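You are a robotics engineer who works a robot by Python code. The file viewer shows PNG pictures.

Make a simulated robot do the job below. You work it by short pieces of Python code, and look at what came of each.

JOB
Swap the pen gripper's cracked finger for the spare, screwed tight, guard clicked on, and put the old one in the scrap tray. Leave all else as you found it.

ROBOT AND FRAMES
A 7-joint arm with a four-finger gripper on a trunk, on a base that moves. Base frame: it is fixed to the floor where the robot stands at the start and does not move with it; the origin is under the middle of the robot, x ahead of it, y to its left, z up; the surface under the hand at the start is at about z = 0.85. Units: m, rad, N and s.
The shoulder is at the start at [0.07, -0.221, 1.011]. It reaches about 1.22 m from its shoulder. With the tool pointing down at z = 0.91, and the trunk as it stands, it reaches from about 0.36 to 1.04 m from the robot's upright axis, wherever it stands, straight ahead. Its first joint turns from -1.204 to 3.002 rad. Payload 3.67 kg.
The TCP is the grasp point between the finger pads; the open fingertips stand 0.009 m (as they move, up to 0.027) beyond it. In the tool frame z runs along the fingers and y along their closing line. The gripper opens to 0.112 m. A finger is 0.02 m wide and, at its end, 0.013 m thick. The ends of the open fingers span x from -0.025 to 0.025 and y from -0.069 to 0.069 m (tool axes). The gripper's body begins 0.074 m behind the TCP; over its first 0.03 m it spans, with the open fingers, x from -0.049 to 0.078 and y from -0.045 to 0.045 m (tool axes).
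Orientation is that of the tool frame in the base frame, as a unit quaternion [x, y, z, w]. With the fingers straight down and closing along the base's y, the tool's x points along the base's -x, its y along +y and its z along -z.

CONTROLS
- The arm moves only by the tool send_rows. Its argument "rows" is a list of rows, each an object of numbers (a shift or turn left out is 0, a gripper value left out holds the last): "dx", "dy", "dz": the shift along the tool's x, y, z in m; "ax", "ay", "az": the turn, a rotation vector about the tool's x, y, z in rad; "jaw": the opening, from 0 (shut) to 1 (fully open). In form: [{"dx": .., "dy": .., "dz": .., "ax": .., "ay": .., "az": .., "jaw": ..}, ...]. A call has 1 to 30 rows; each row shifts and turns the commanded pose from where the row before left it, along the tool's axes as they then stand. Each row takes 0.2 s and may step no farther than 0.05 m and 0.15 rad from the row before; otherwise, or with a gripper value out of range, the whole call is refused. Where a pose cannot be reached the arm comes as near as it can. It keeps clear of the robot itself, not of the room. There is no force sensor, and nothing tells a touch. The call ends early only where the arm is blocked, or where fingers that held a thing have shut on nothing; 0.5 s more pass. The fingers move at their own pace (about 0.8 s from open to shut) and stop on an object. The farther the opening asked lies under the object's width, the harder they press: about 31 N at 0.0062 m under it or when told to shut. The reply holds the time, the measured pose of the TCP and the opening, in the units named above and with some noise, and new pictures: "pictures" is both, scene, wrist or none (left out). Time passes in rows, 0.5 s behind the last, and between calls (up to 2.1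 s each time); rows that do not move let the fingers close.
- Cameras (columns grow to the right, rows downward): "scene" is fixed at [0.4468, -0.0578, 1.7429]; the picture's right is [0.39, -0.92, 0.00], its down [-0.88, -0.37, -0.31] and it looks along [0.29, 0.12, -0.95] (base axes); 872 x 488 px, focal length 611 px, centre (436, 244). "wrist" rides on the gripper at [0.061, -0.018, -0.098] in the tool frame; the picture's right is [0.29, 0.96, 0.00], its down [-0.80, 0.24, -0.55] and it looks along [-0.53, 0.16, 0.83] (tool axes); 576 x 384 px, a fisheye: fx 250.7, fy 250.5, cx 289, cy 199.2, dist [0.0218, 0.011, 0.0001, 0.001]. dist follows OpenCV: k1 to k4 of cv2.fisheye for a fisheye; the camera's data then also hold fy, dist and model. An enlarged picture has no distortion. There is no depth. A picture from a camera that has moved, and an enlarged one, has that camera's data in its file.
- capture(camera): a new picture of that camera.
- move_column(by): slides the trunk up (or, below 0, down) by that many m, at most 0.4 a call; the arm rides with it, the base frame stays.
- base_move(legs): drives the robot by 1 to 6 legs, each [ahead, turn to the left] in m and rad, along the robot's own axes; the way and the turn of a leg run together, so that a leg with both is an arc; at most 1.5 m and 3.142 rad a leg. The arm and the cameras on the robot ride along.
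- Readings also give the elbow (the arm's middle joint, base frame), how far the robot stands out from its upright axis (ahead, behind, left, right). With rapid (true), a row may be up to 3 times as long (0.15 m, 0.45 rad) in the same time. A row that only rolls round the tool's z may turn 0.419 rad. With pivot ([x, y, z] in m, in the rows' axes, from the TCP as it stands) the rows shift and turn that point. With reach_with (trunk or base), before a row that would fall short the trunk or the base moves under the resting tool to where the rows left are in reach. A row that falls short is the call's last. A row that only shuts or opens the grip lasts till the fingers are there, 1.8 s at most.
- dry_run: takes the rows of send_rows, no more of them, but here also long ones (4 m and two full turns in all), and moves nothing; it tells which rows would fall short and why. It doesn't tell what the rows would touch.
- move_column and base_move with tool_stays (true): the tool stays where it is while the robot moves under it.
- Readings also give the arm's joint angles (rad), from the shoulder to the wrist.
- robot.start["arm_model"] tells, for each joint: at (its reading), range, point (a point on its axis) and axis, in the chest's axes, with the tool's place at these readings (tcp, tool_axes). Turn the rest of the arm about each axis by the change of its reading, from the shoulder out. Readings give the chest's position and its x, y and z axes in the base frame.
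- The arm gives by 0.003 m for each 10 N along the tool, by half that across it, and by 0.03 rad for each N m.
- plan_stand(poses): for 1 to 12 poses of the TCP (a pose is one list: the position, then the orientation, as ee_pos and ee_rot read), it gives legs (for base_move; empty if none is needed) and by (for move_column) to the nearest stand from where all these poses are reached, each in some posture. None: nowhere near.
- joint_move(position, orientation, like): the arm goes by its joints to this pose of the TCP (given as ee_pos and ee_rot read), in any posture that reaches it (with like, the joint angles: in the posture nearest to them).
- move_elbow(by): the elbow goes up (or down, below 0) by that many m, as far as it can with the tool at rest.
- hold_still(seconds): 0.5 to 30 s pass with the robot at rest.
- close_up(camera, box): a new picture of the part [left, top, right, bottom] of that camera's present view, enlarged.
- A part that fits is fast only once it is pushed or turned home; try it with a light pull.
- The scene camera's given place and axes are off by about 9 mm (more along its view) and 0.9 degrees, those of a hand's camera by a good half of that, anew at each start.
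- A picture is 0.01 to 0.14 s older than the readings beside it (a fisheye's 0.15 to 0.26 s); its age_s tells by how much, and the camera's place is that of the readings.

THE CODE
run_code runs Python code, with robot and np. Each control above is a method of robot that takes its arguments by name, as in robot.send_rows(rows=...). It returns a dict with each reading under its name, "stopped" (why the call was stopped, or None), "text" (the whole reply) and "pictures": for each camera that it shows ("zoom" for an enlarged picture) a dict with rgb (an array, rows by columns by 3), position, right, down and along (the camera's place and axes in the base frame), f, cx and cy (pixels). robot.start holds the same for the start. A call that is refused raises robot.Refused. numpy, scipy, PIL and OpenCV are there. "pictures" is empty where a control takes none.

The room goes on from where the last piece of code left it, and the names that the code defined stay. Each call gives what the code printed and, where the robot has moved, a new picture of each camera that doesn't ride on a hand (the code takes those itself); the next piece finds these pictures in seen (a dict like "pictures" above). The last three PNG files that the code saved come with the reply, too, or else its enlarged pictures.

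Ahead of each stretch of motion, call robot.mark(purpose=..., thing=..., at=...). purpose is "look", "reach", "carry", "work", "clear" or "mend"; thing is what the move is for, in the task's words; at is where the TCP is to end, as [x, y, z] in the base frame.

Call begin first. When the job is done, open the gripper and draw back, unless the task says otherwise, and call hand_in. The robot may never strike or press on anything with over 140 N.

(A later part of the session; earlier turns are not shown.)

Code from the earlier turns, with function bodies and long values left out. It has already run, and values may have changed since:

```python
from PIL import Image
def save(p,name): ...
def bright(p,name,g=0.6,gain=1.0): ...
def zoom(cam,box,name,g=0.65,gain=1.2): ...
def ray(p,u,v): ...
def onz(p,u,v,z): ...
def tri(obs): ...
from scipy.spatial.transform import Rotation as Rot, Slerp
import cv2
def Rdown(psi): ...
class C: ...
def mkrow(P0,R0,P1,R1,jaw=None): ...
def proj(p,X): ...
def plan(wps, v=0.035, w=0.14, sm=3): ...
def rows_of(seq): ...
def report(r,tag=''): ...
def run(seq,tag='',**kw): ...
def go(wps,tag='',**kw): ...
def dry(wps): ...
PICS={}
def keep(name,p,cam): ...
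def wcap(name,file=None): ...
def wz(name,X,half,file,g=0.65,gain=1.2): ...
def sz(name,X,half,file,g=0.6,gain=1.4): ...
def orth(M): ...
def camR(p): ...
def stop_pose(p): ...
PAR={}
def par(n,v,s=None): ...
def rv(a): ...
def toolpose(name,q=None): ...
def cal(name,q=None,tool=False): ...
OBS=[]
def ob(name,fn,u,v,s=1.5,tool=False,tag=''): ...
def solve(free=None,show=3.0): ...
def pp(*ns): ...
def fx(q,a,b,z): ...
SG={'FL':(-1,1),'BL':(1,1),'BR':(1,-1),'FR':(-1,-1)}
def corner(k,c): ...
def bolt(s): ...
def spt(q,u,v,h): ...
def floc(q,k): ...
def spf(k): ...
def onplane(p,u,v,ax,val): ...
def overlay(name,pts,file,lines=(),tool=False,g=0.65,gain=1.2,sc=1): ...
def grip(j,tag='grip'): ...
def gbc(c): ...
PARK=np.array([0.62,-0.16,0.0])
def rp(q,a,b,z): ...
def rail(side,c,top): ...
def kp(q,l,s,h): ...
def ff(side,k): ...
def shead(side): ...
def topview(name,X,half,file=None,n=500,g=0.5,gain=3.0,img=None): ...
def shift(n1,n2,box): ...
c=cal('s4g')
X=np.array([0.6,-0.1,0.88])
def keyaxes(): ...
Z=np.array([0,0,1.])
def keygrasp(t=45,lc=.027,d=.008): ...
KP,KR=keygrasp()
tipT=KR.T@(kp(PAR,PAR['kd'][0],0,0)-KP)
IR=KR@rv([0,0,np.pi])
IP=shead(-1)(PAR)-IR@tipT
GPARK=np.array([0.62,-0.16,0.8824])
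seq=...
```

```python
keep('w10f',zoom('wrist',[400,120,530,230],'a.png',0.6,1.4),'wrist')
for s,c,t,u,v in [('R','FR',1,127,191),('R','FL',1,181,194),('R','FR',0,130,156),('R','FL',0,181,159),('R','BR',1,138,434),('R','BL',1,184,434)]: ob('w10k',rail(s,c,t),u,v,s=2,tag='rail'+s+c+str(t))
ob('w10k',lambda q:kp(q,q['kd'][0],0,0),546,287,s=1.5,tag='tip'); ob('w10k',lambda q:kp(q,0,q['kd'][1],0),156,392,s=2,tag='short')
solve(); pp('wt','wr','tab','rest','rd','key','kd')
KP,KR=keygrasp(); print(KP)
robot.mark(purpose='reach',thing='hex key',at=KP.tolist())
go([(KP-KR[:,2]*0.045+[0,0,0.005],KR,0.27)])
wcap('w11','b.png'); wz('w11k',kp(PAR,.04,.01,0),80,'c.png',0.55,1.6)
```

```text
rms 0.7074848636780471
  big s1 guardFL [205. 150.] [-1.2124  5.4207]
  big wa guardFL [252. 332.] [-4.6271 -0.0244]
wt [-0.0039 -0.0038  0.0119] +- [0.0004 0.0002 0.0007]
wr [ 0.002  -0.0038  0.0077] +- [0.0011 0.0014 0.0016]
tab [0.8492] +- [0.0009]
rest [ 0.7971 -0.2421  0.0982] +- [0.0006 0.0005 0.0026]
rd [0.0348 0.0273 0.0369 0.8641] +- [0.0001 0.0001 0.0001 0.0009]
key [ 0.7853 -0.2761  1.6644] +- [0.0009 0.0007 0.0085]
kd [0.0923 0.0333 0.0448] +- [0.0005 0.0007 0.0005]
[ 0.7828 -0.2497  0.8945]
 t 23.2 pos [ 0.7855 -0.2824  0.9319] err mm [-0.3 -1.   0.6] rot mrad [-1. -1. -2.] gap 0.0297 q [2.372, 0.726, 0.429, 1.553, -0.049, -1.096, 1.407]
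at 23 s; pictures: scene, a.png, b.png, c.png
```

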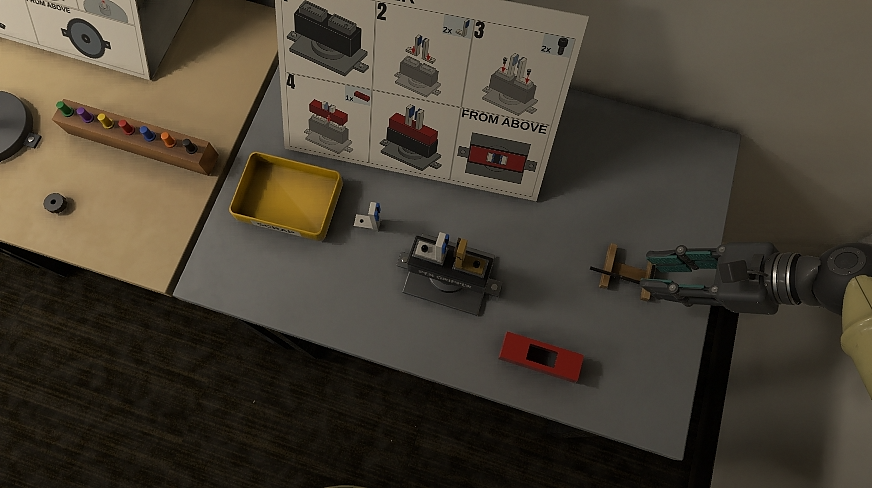

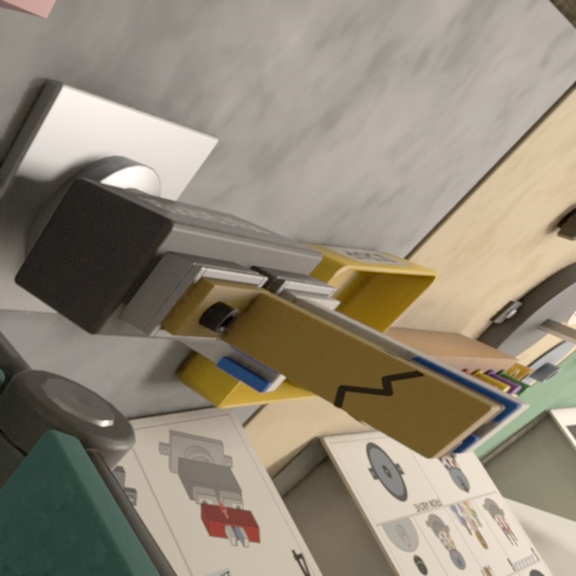

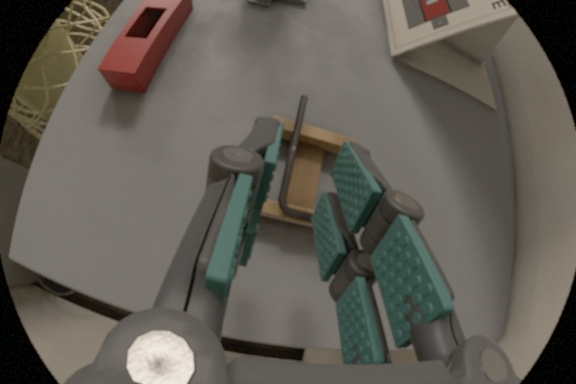

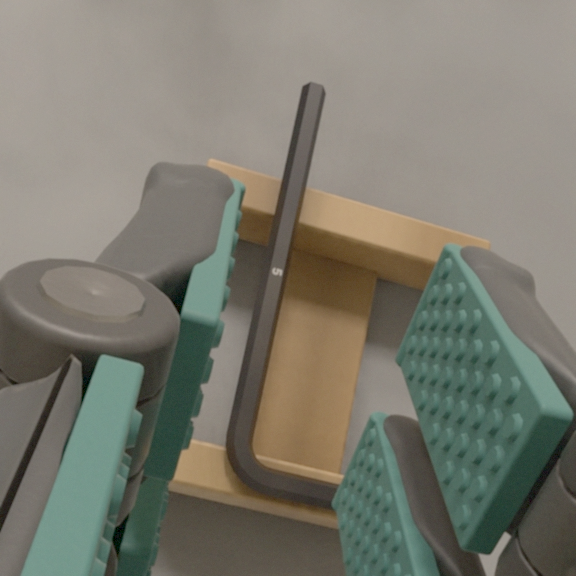

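```python
ob('w11k',lambda q:kp(q,q['kd'][0],0,0),314,88.5,s=1.5,tag='tip'); ob('w11k',lambda q:kp(q,q['kd'][2],0,.0025),277,271.5,s=1,tag='label')
ob('w11k',rail('L','FL',1),210,158,s=2,tag='railLFL'); ob('w11k',rail('L','BL',1),490,241,s=2,tag='railLBL')
ob('w10f',corner('plate','FR'),63,84,s=2,tag='pFR'); ob('w10f',corner('plate','FL'),218,141,s=2,tag='pFL')
ob('w10f',ff(-1,'toF'),494,405,s=2,tag='toF'); ob('w10f',ff(-1,'toB'),430,459,s=2,tag='toB'); ob('w10f',shead(-1),229.5,321.5,s=1.5,tag='sh')
solve(); pp('wt','wr','st','tab','rest','rd','key','kd','seat','sh','fix'); print(shead(-1)(PAR))
def keylines(O,e1,e2,L1=None,L2=None,rb=.008):
    L1=L1 or PAR['kd'][0]; L2=L2 or PAR['kd'][1]; n=np.cross(e2,e1); r=.0025/np.cos(np.pi/6)
    sec=[(O+e1*L1,e2)]+[(O+rb*(e1+e2)-rb*(np.cos(t)*e2+np.sin(t)*e1),np.cos(t)*e2+np.sin(t)*e1) for t in np.linspace(0,np.pi/2,7)]+[(O+e2*L2,e1)]
    ls=[[c+r*(np.cos(a)*m+np.sin(a)*n) for c,m in sec] for a in np.arange(6)*np.pi/3]
    return ls+[[l[0] for l in ls]+[ls[0][0]],[l[-1] for l in ls]+[ls[0][-1]]]
overlay('w11k',[],'a.png',keylines(kp(PAR,0,0,0),*keyaxes()),sc=2)
overlay('k1',[],'b.png',keylines(kp(PAR,0,0,0),*keyaxes()))
keep('s5h',zoom('scene',[620,220,790,330],'c.png'),'scene')
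KP,KR=keygrasp(); print(KP)
```

```text
rms 0.6981123253844604
  big s1 guardFL [205. 150.] [-1.2019  5.3999]
wt [-0.004  -0.0037  0.0119] +- [0.0004 0.0002 0.0007]
wr [ 0.0021 -0.0044  0.0078] +- [0.001  0.0012 0.0013]
st [ 0.003  -0.0094  0.0193] +- [0.0013 0.0011 0.0015]
tab [0.8499] +- [0.0008]
rest [ 0.7968 -0.2416  0.0976] +- [0.0004 0.0005 0.0025]
rd [0.0347 0.0273 0.0369 0.8649] +- [0.0001 0.0001 0.0001 0.0008]
key [ 0.785  -0.2756  1.6647] +- [0.0006 0.0006 0.006 ]
kd [0.0923 0.0333 0.0449] +- [0.0004 0.0006 0.0004]
seat [0.038  0.9353] +- [0.0001 0.0008]
sh [0.0055] +- [0.0005]
fix [0.6872 0.0114 0.0984] +- [0.0002 0.0003 0.0017]
[ 0.691  -0.0264  0.9481]
[ 0.7825 -0.2492  0.8952]
at 23 s; pictures: a.png, b.png, c.png
```

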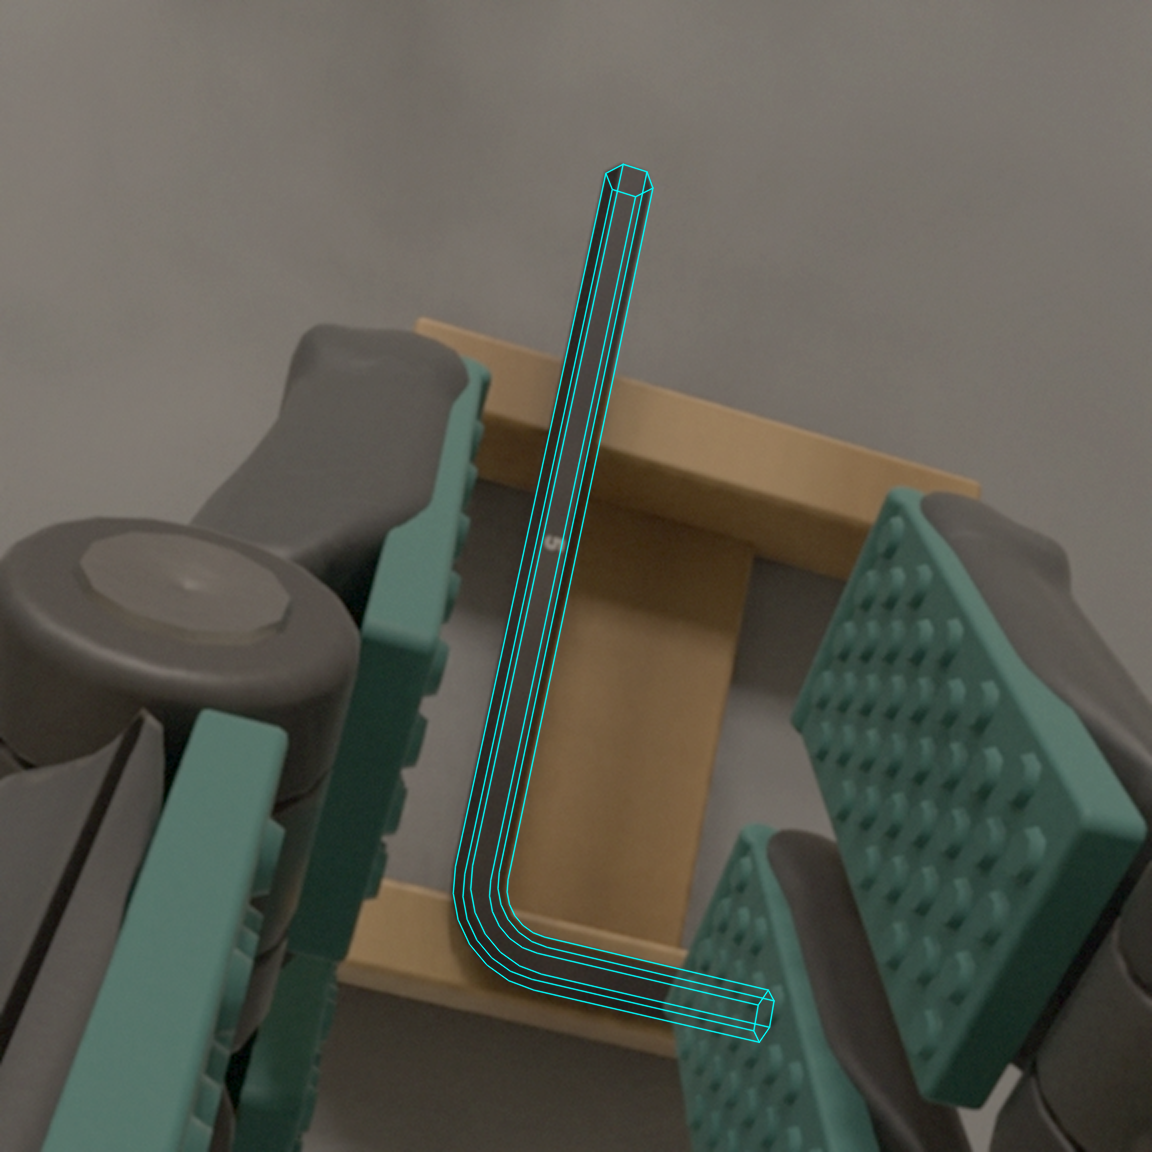

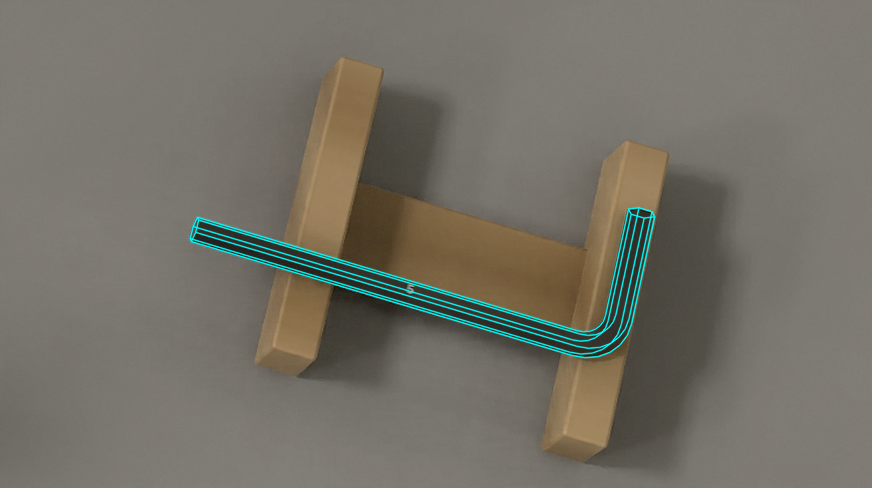

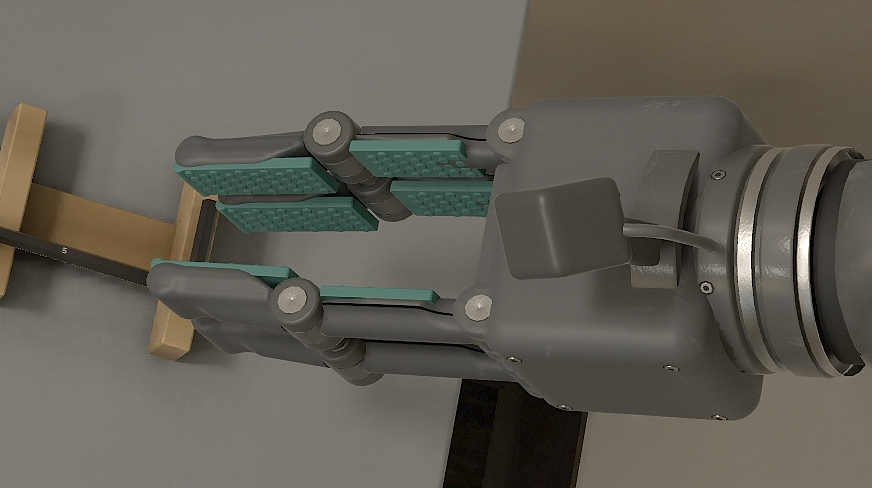

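```python
KP,KR=keygrasp(45,.026,.009)
robot.mark(purpose='reach',thing='hex key',at=KP.tolist())
go([(KP,KR,0.19,0.015)])
wz('w12k',kp(PAR,.05,.0,0),80,'a.png',0.55,1.6)
print(proj(cal('w12k'),[kp(PAR,PAR['kd'][0],0,0),kp(PAR,PAR['kd'][2],0,.0025)]))
grip(0.0)
wz('w13k',kp(PAR,.05,.0,0),80,'b.png',0.55,1.6)
print(proj(cal('w13k'),[kp(PAR,PAR['kd'][0],0,0),kp(PAR,PAR['kd'][2],0,.0025)]))
keep('k3',zoom('scene',[580,235,670,305],'c.png',0.55,1.5),'scene')
```

```text
t 24.7 pos [ 0.7834 -0.2495  0.8945] err mm [0.8 0.7 0.3] rot mrad [-1. -1. -3.] gap 0.0223 q [2.325, 0.703, 0.44, 1.595, -0.033, -1.012, 1.389] 
[[366.9278 101.7092]
 [318.6287 347.1921]]
grip t 25.3 pos [ 0.7816 -0.2498  0.8958] err mm [-1.   0.4  1.6] rot mrad [-1. -1. -3.] gap 0.0063 q [2.327, 0.703, 0.44, 1.597, -0.033, -1.014, 1.389] 
[[368.9458 103.3   ]
 [321.5541 347.1362]]
at 25 s; pictures: scene, a.png, b.png, c.png
```

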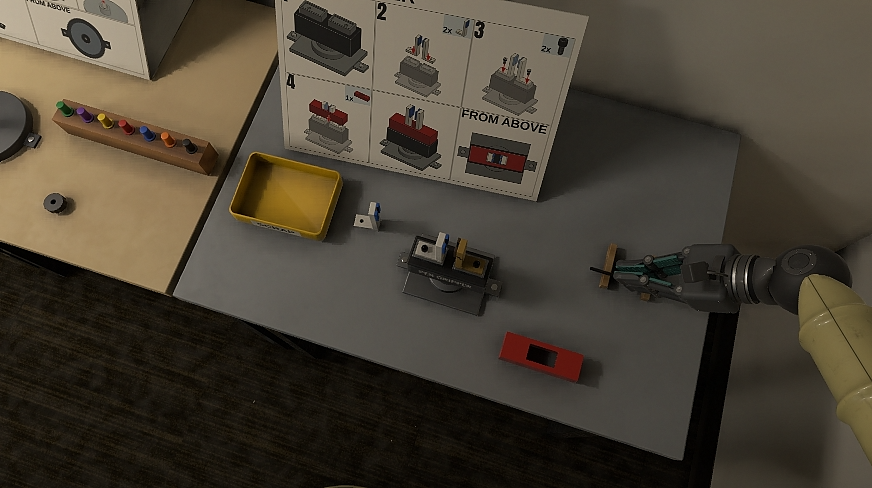

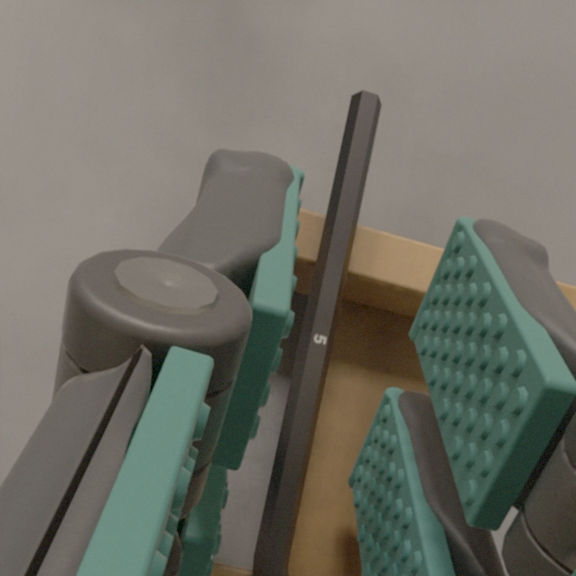

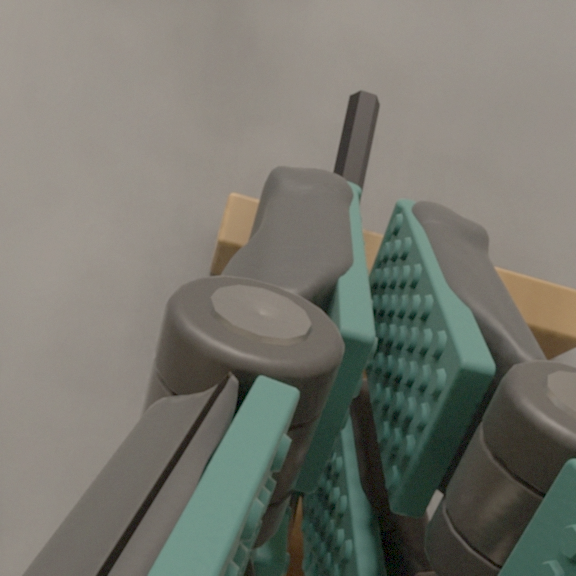

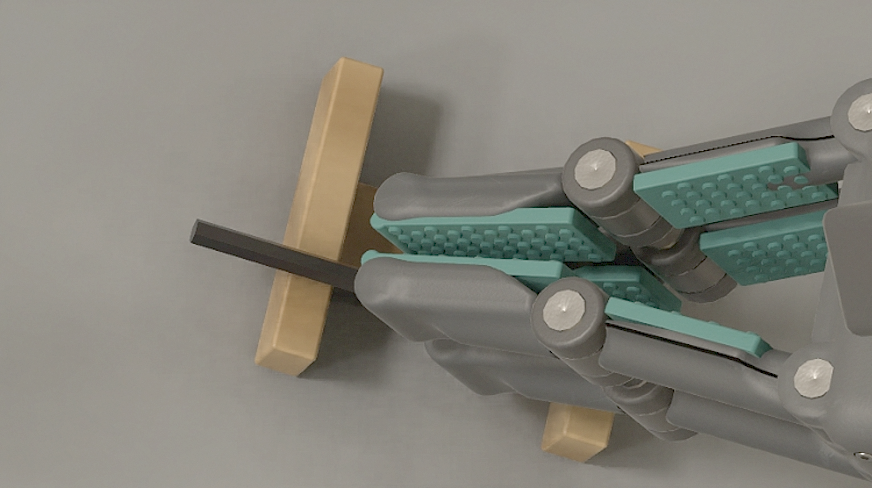

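```python
ob('w12k',lambda q:kp(q,q['kd'][0],0,0),365.5,98,s=1.5,tag='tip'); ob('w12k',lambda q:kp(q,q['kd'][2],0,.0025),320,339.5,s=1,tag='label')
a,b=stop_pose(PICS['w12k']),stop_pose(PICS['w13k']); PICS['w12k']['sp']=((a[0]+b[0])/2,Rot.from_matrix([a[1],b[1]]).mean().as_matrix())
solve(); pp('wt','wr','key','kd','rd')
P,R=toolpose('w12k'); e1,e2=keyaxes()
tipT=R.T@(kp(PAR,PAR['kd'][0],0,0)-P); e1T=R.T@e1; e2T=R.T@e2; print(tipT,e1T,e2T,P-C.P)
print(onplane(cal('w13k',tool=True),364,97.5,2,tipT[2]))
KP0,KR0=KP.copy(),KR.copy()
tipT=onplane(cal('w13k',tool=True),364,97.5,2,tipT[2]); e1T[1]=0; e1T/=np.linalg.norm(e1T); e2T=np.array([0,1.,0])
def Rkey(az,e1T,e2T):
    w1=-Z; w2=np.array([np.cos(az),np.sin(az),0])
    return np.column_stack([w1,w2,np.cross(w1,w2)])@np.column_stack([e1T,e2T,np.cross(e1T,e2T)]).T
IR=Rkey(PAR['fix'][2]+np.pi,e1T,e2T); IP=shead(-1)(PAR)-IR@tipT; print(IP)
wps=[(KP+[0,0,.04],None,None,0.02),([0.745,-0.18,1.0],KR@rv([0,0,-np.pi/2]),None),(IP+[0.002,-0.02,0.035],IR,None)]
print(dry(wps+[(IP,IR)]))
robot.mark(purpose='carry',thing='hex key',at=IP.tolist())
go(wps)
wcap('w14','a.png'); wz('w14s',shead(-1)(PAR)+[0,0,.008],50,'b.png',0.55,1.6); sz('s6',fx(PAR,0,-0.03,0.96),30,'c.png')
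```

```text
rms 0.699286899431209
  big s1 guardFL [205. 150.] [-1.2208  5.4019]
wt [-0.0041 -0.0037  0.0119] +- [0.0004 0.0002 0.0008]
wr [ 0.002  -0.0041  0.0079] +- [0.001  0.0012 0.0013]
key [ 0.7849 -0.2754  1.6676] +- [0.0005 0.0006 0.0048]
kd [0.0922 0.0331 0.0451] +- [0.0004 0.0005 0.0004]
rd [0.0347 0.0273 0.0369 0.8651] +- [0.0001 0.0001 0.0001 0.0008]
[ 0.0286 -0.0007  0.0671] [ 0.7079 -0.0045  0.7063] [0.0031 1.     0.0032] [ 0.0003 -0.0007  0.0007]
[ 0.028  -0.0003  0.0671]
[ 0.6933 -0.054   1.0153]
every row is in reach
 t 31.5 pos [ 0.6972 -0.0746  1.0516] err mm [ 1.9 -0.6  1.3] rot mrad [ 2.  4. -2.] gap 0.0063 q [2.121, 0.848, 1.239, 1.82, -0.6, -1.033, -0.925]
at 31 s; pictures: scene, a.png, b.png, c.png
```

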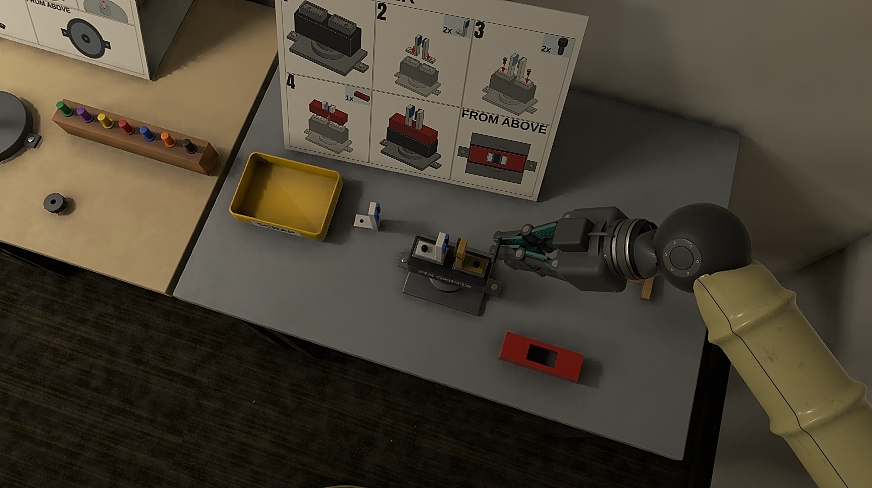

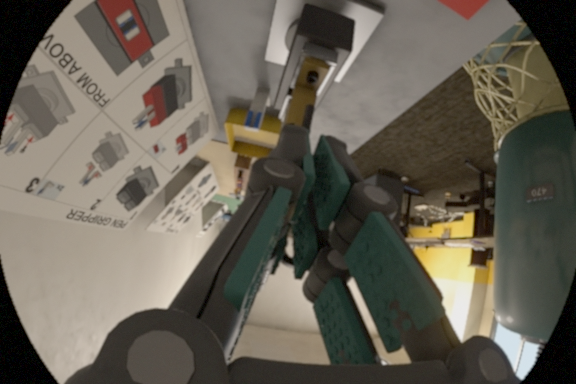

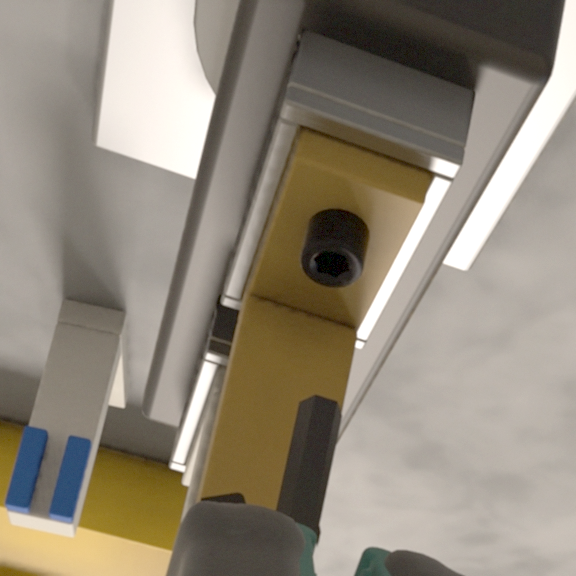

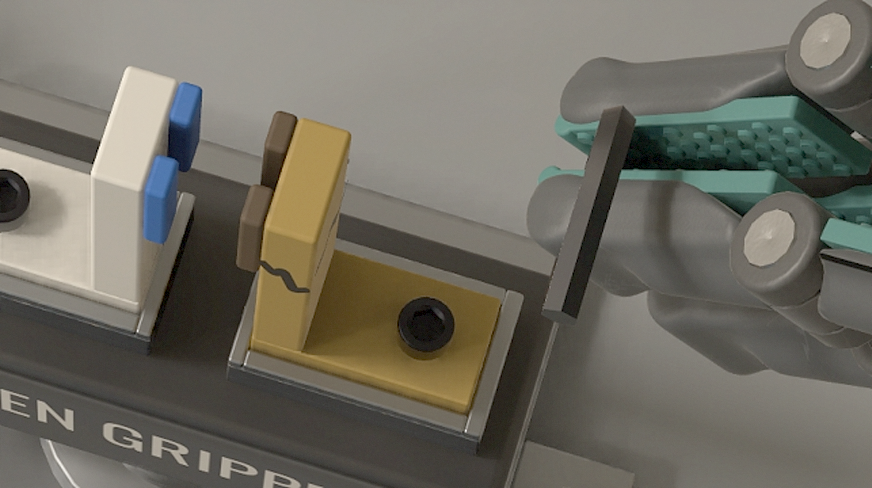

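```python
ob('w14s',shead(-1),332,264,s=1,tag='sh'); ob('w14s',ff(-1,'oF'),424,204,s=2,tag='oF'); ob('w14s',ff(-1,'oB'),294,156,s=2,tag='oB')
ob('w14s',corner('plate','BL'),95,146,tag='pBL'); ob('w14s',corner('plate','FL'),468,270,tag='pFL')
for k,uv in dict(iFb=(125,311),iBb=(64,299),tiF=(73,536),tiB=(11,525)).items(): ob('w14s',spf(k),*uv,s=2,tag='sp'+k)
solve(); pp('wt','wr','seat','sh','fix','fd','tab'); print(shead(-1)(PAR))
P,R=toolpose('w14s'); print(P-C.P,Rot.from_matrix(R@C.R.T).as_rotvec())
def circ(X,r,n=40,a0=0): 
    t=np.linspace(0,2*np.pi,n+1)+a0; return X+r*np.column_stack([np.cos(t),np.sin(t),0*t])
def heldkey(P,R): return keylines(P+R@(tipT-e1T*PAR['kd'][0]),R@e1T,R@e2T)
S=shead(-1)(PAR)
scr=[circ(S,.005),circ(S-[0,0,.0005],.003,6,PAR['fix'][2]),circ(S-[0,0,.006],.005)]
overlay('w14s',[],'a.png',heldkey(P,R)+scr,sc=2); overlay('s6',[],'b.png',heldkey(P,R)+scr)
```

```text
rms 0.8096511481327988
  big s1 guardFL [205. 150.] [-1.2548  5.2804]
  big s2 f1oF [105. 271.] [ 0.5067 -6.012 ]
  big w14s sptiF [ 73. 536.] [ 0.0955 -6.7416]
  big w14s sptiB [ 11. 525.] [-3.9837 -9.6172]
wt [-0.0043 -0.0035  0.0122] +- [0.0003 0.0002 0.0006]
wr [ 0.0027 -0.0034  0.0074] +- [0.0009 0.0012 0.0012]
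seat [0.038 0.934] +- [0.0001 0.0006]
sh [0.0058] +- [0.0003]
fix [0.6872 0.0115 0.1003] +- [0.0002 0.0003 0.0015]
fd [0.0106 0.0279 0.0098 0.0079 0.0719 0.0194 0.0098] +- [0.0001 0.0001 0.0001 0.0004 0.0004 0.0001 0.0001]
tab [0.8501] +- [0.0007]
[ 0.691  -0.0263  0.9476]
[ 0.0015 -0.0004  0.0017] [ 0.0023  0.004  -0.0018]
at 31 s; pictures: a.png, b.png
```

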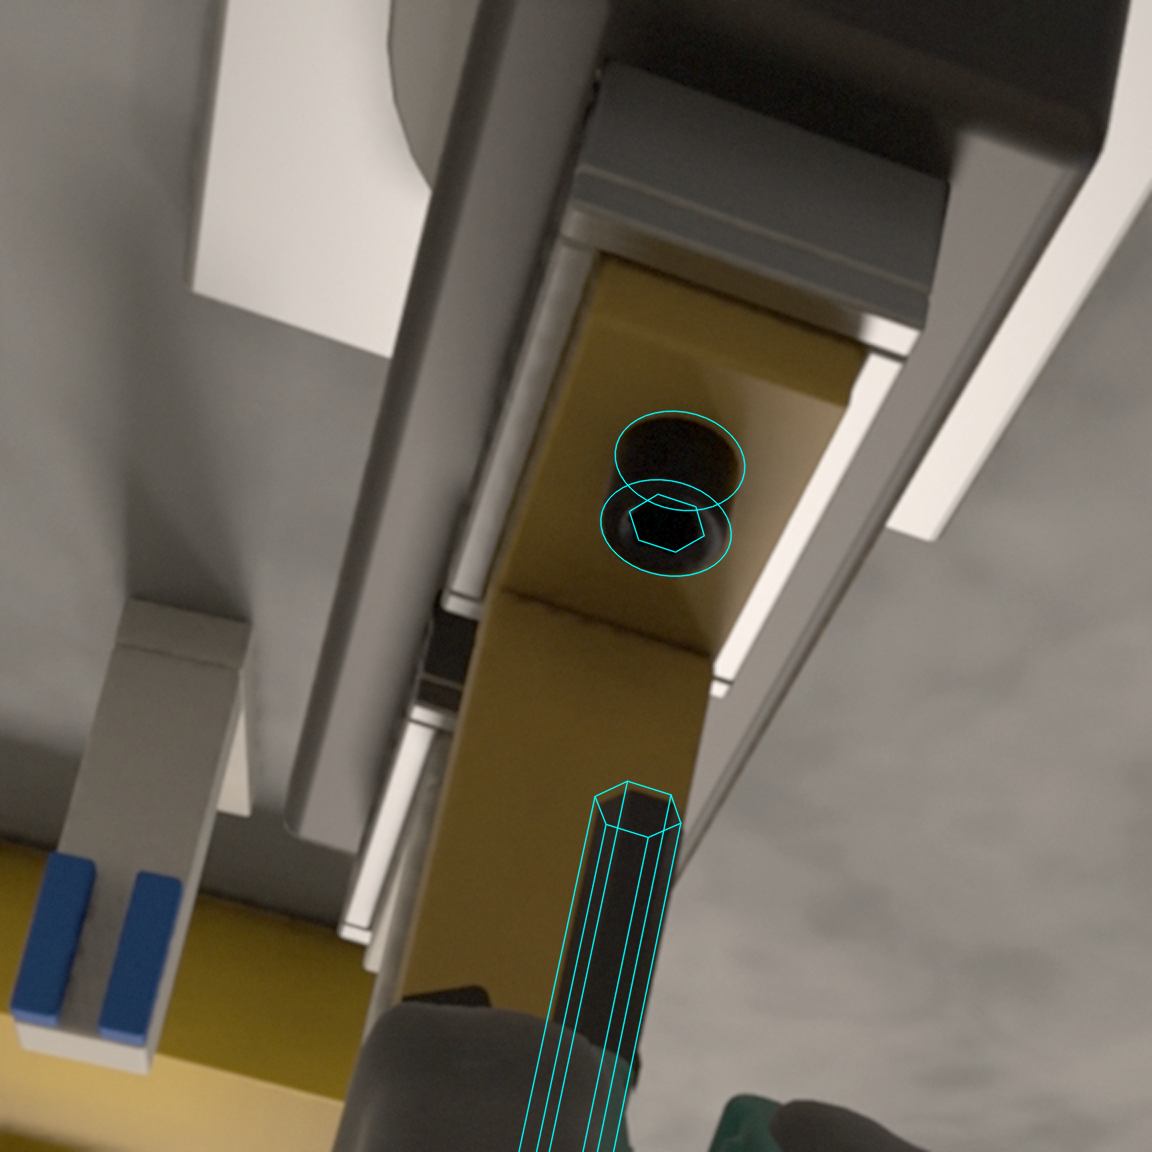

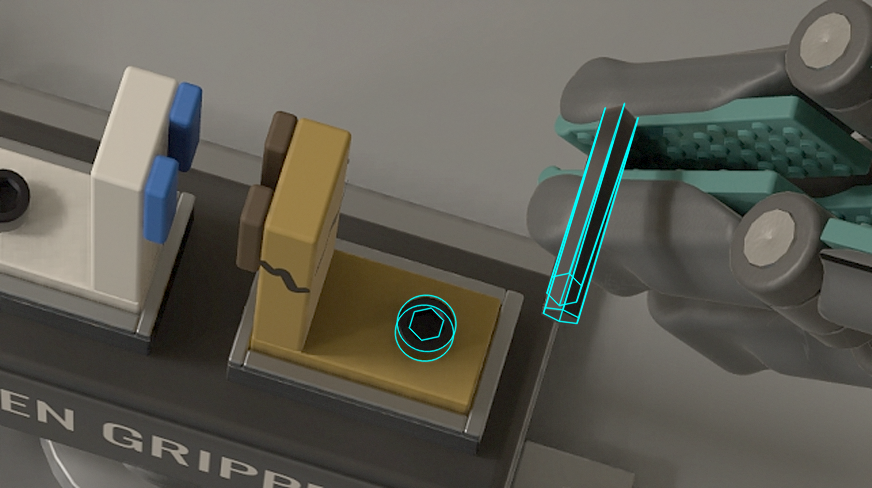

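```python
OBS[:]=[o for o in OBS if not(o[0]=='w14s' and o[5] in('sptiF','sptiB'))]
ob('w14s',spf('toF'),73,536,s=2,tag='sptoF'); ob('w14s',spf('toB'),11,525,s=2,tag='sptoB')
solve(); S=shead(-1)(PAR); print(S)
gT=tipT-e1T*0.066
def tip_from(name,u,v,gT,L):
    o,d=ray(cal(name,tool=True),u,v); b=d@(o-gT); c=(o-gT)@(o-gT)-L*L; return o+d*(-b+np.sqrt(b*b-c))
print(proj(cal('w14s',tool=True),tipT))
t2=tip_from('w14s',319.5,408,gT,0.066); print(tipT,t2)
tipT=t2; e1T=(tipT-gT)/0.066; e2T=e2T-e1T*(e1T@e2T); e2T/=np.linalg.norm(e2T)
P,R=toolpose('w14s'); dP=P-C.P; dR=R@C.R.T
IR=Rkey(PAR['fix'][2]+np.pi,e1T,e2T); IP=S-IR@tipT
robot.mark(purpose='carry',thing='hex key',at=IP.tolist())
go([(IP-dP+[0,0,.012],dR.T@IR,None,0.012),(IP-dP+[0,0,.003],None,None,0.005)],sm=2)
wz('w15s',S+[0,0,.002],24,'a.png',0.5,2.5); sz('s7',fx(PAR,0,-0.03,0.96),22,'c.png')
wz('w15t',S+[0,0,.002],50,'x.png')
P,R=toolpose('w15s'); print((P+R@tipT-S)*1e3)
print(proj(cal('w15s'),[S,P+R@tipT]),PICS['w15s']['f'])
overlay('s7',[],'b.png',heldkey(P,R)+scr)
for f in 'abc': Image.open(f+'.png').save(f+'.png')
```

```text
rms 0.7109271541580728
  big s1 guardFL [205. 150.] [-1.2545  5.4938]
[ 0.6909 -0.0261  0.9478]
[[318.6635 403.7985]]
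[ 0.028  -0.0003  0.0671] [0.0274 0.0001 0.0676]
 t 32.9 pos [ 0.6925 -0.0543  1.0193] err mm [ 0.5 -1.1  2.9] rot mrad [ 3. -0. -5.] gap 0.0063 q [2.091, 0.831, 1.225, 1.861, -0.649, -0.963, -0.909] 
[-0.8101 -0.552   3.9401]
[[384.9246 262.5488]
 [387.8441 312.3093]] 2148.7
at 33 s; pictures: scene, a.png, b.png, c.png
```

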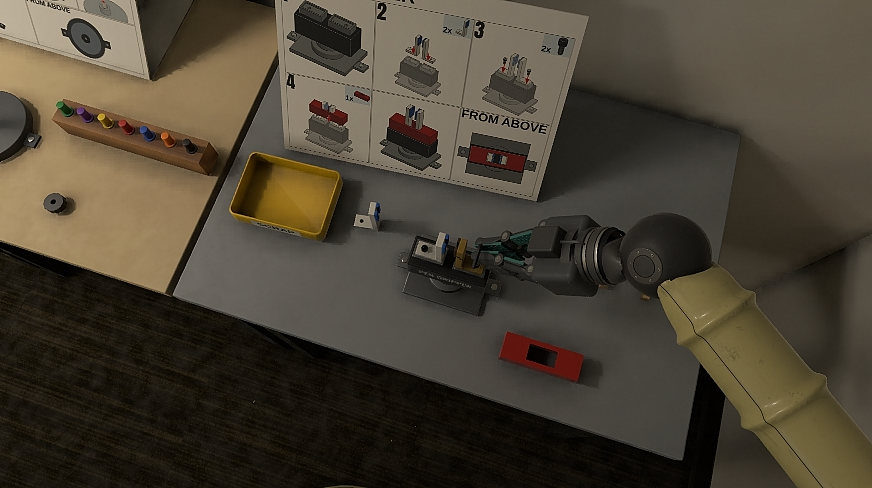

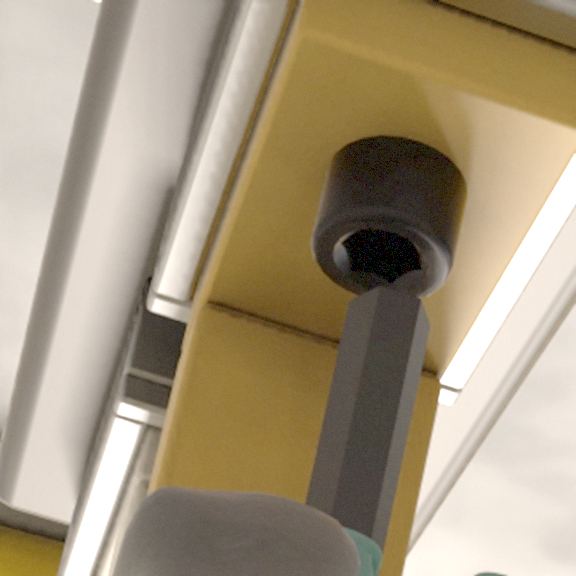

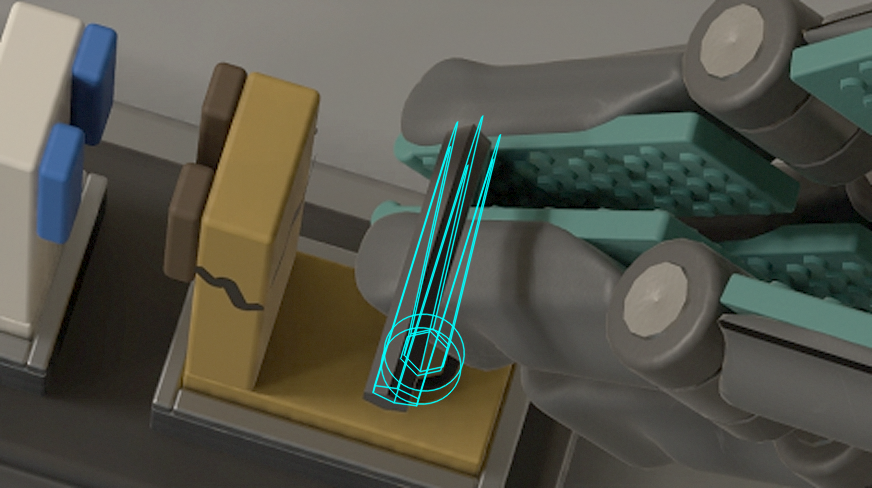

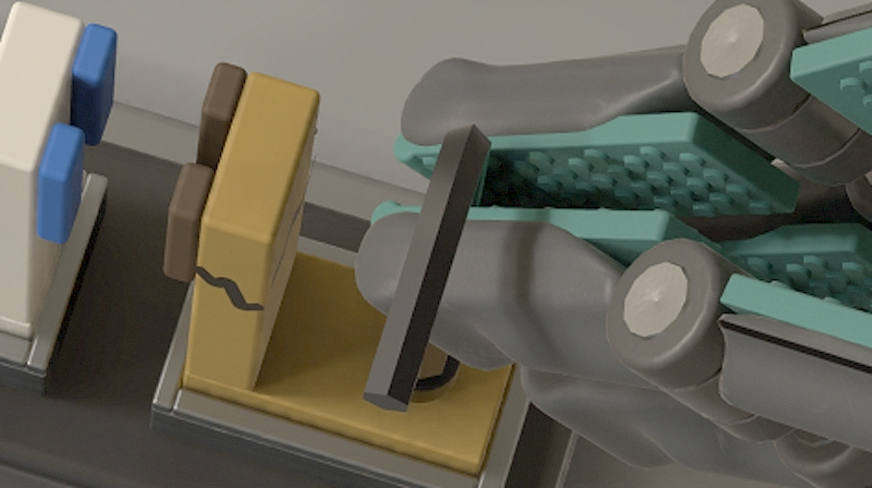

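```python
def heldparam(n,tip,e1,e2,lg,st=.0004,sr=.015):
    par(n,np.zeros(6),list(np.broadcast_to(st,3))+list(np.broadcast_to(sr,3))); tip,e1,e2=tip.copy(),e1.copy(),e2.copy(); L=PAR['kd'][0]
    g=tip-e1*(L-lg[0])+e2*lg[1]
    def pt(q,l,s): return g+q[n][:3]+rv(q[n][3:])@(e1*(l-lg[0])+e2*(s-lg[1]))
    return pt
def world(name,f):
    def g(q):
        P,R=toolpose(name,q); return P+R@f(q)
    return g
kh1=heldparam('kh1',tipT,e1T,e2T,(.026,0))
ob('w14s',lambda q:kh1(q,q['kd'][0],0),319.5,408,s=1,tool=True,tag='tip'); ob('w15s',lambda q:kh1(q,q['kd'][0],0),387.5,311,s=1.5,tool=True,tag='tip')
ob('s6',world('w14s',lambda q:kh1(q,0,q['kd'][1])),559.5,315.5,s=1.5,tag='short'); ob('s7',world('w15s',lambda q:kh1(q,0,q['kd'][1])),386,401,s=1.5,tag='short')
ob('s7',ff(-1,'toF'),272,241,s=2); ob('s7',ff(-1,'toB'),322,91,s=2)
ob('w15s',shead(-1),381,254,s=1.5,tag='sh'); ob('w15s',ff(-1,'oB'),300,33,s=3,tag='oB')
solve(); pp('kh1','stop%d'%PICS['w15s']['log']); S=shead(-1)(PAR)
P,R=toolpose('w15s'); tipT=kh1(PAR,PAR['kd'][0],0); e1T=kh1(PAR,1,0)-kh1(PAR,0,0); e2T=kh1(PAR,0,1)-kh1(PAR,0,0)
print(S,(P+R@tipT-S)*1e3,R@e1T,R@e2T,PAR['fix'][2],P-C.P)
scr=[circ(S,.005),circ(S-[0,0,.0005],.003,6,PAR['fix'][2]),circ(S-[0,0,.006],.005)]
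overlay('w15s',[],'a.png',heldkey(P,R)+scr,sc=2,g=.5,gain=2.5); overlay('s7',[],'b.png',heldkey(P,R)+scr)
```

```text
rms 0.7042864402612704
  big s1 guardFL [205. 150.] [-1.1948  5.4616]
kh1 [-0.0001  0.0002  0.0001  0.0083  0.0049  0.0035] +- [0.0003 0.0003 0.0004 0.0095 0.0094 0.0096]
stop15 [-0.0004  0.0002  0.0002  0.0002 -0.0001  0.0001] +- [0.0002 0.0003 0.0003 0.0012 0.0011 0.0012]
[ 0.691  -0.0261  0.9477] [-1.172  -0.4722  4.3231] [ 0.0082 -0.003  -1.    ] [-0.996  -0.089  -0.0079] 0.10008450005681442 [-0.0001 -0.001   0.0031]
at 33 s; pictures: a.png, b.png
```

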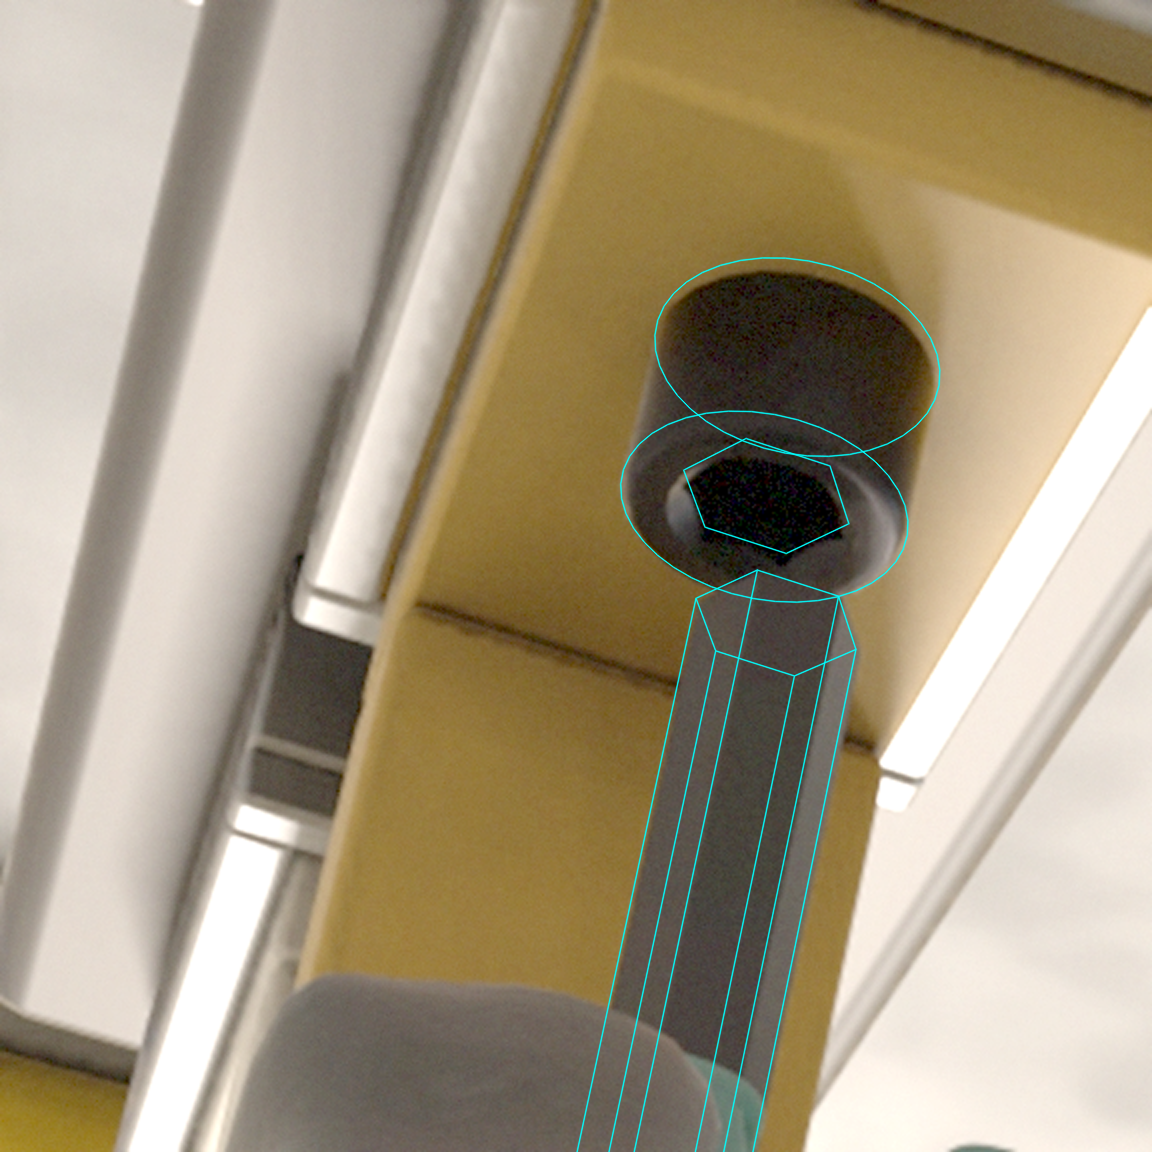

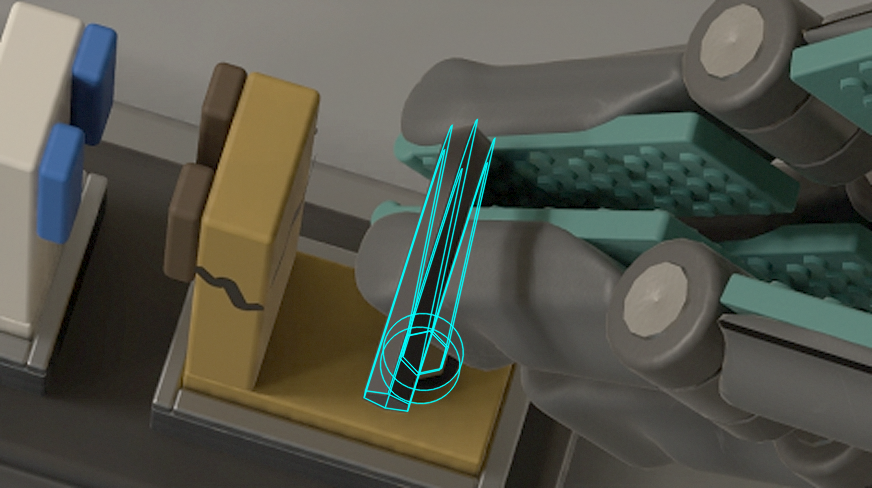

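```python
P0=C.P.copy()
run([(P0+[.0008,.0003,-.0018],C.R,C.jaw),(P0+[.0012,.0004,-.0036],C.R,C.jaw)])
wz('w16s',S+[0,0,.002],24,'a.png',0.5,2.5); sz('s8',fx(PAR,0,-0.03,0.96),22,'c.png')
P,R=toolpose('w16s'); print((P+R@tipT-S)*1e3)
print(proj(cal('w16s'),[S,P+R@tipT]),PICS['w16s']['f'])
```

```text
t 34.3 pos [ 0.6943 -0.0532  1.0153] err mm [ 1.1 -0.4  2.5] rot mrad [ 8.  1. -4.] gap 0.0063 q [2.086, 0.829, 1.223, 1.859, -0.649, -0.96, -0.915] 
[ 0.5952  0.6261 -1.0027]
[[396.8938 253.8771]
 [388.2204 242.6808]] 2148.7
at 34 s; pictures: scene, a.png, c.png
```

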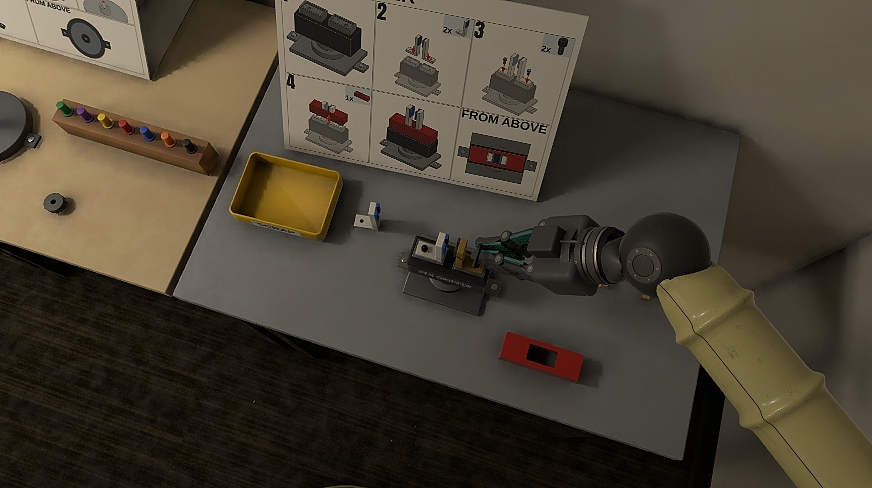

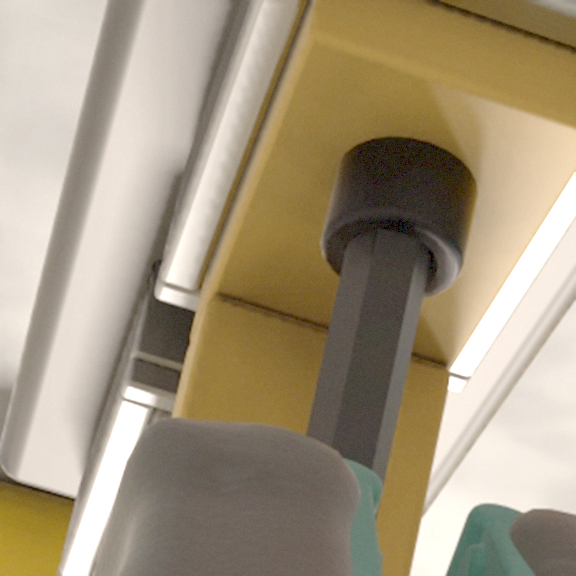

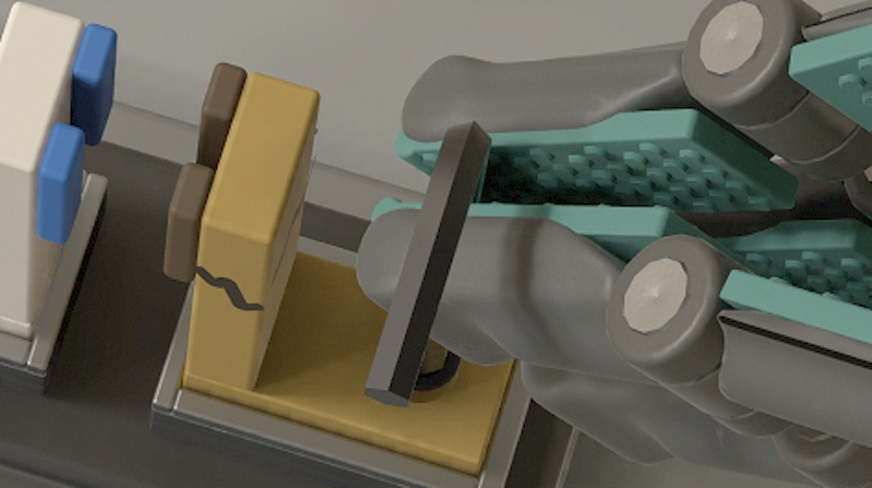

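```python
wz('w17s',S+[0,0,.002],24,'a.png',0.5,2.5); sz('s9',fx(PAR,0,-0.03,0.96),22,'x.png')
for n in('w15s','w16s','w17s'): p=PICS[n]; print(p['position'],p['along'],p['cx'],p['cy'],p['age_s'])
print(shift('w16s','w17s',(150,30,500,200)),shift('s8','s9',(360,100,520,420)),shift('s7','s8',(400,100,520,300)))
c=cal('w17s',tool=True); print(proj(c,tipT))
overlay('w17s',[],'b.png',keylines(tipT-e1T*PAR['kd'][0],e1T,e2T),tool=True,sc=2,g=.5,gain=3.5)
Image.open('a.png').save('a.png')
```

```text
[ 0.7207 -0.1645  1.0464] [-0.2501  0.942  -0.2235] 195.0 1144.9 0.173
[ 0.7219 -0.1635  1.0399] [-0.25    0.9424 -0.2222] 195.6 1076.1 0.174
[ 0.7219 -0.1635  1.0399] [-0.25    0.9424 -0.2222] 195.6 1076.1 0.174
(1.0, array([ 0.0246, -0.0241])) (1.0, array([-0.0029, -0.0045])) (0.997, array([ 0.5575, -3.53  ]))
[[388.2204 242.6808]]
at 34 s; pictures: x.png, b.png, a.png
```

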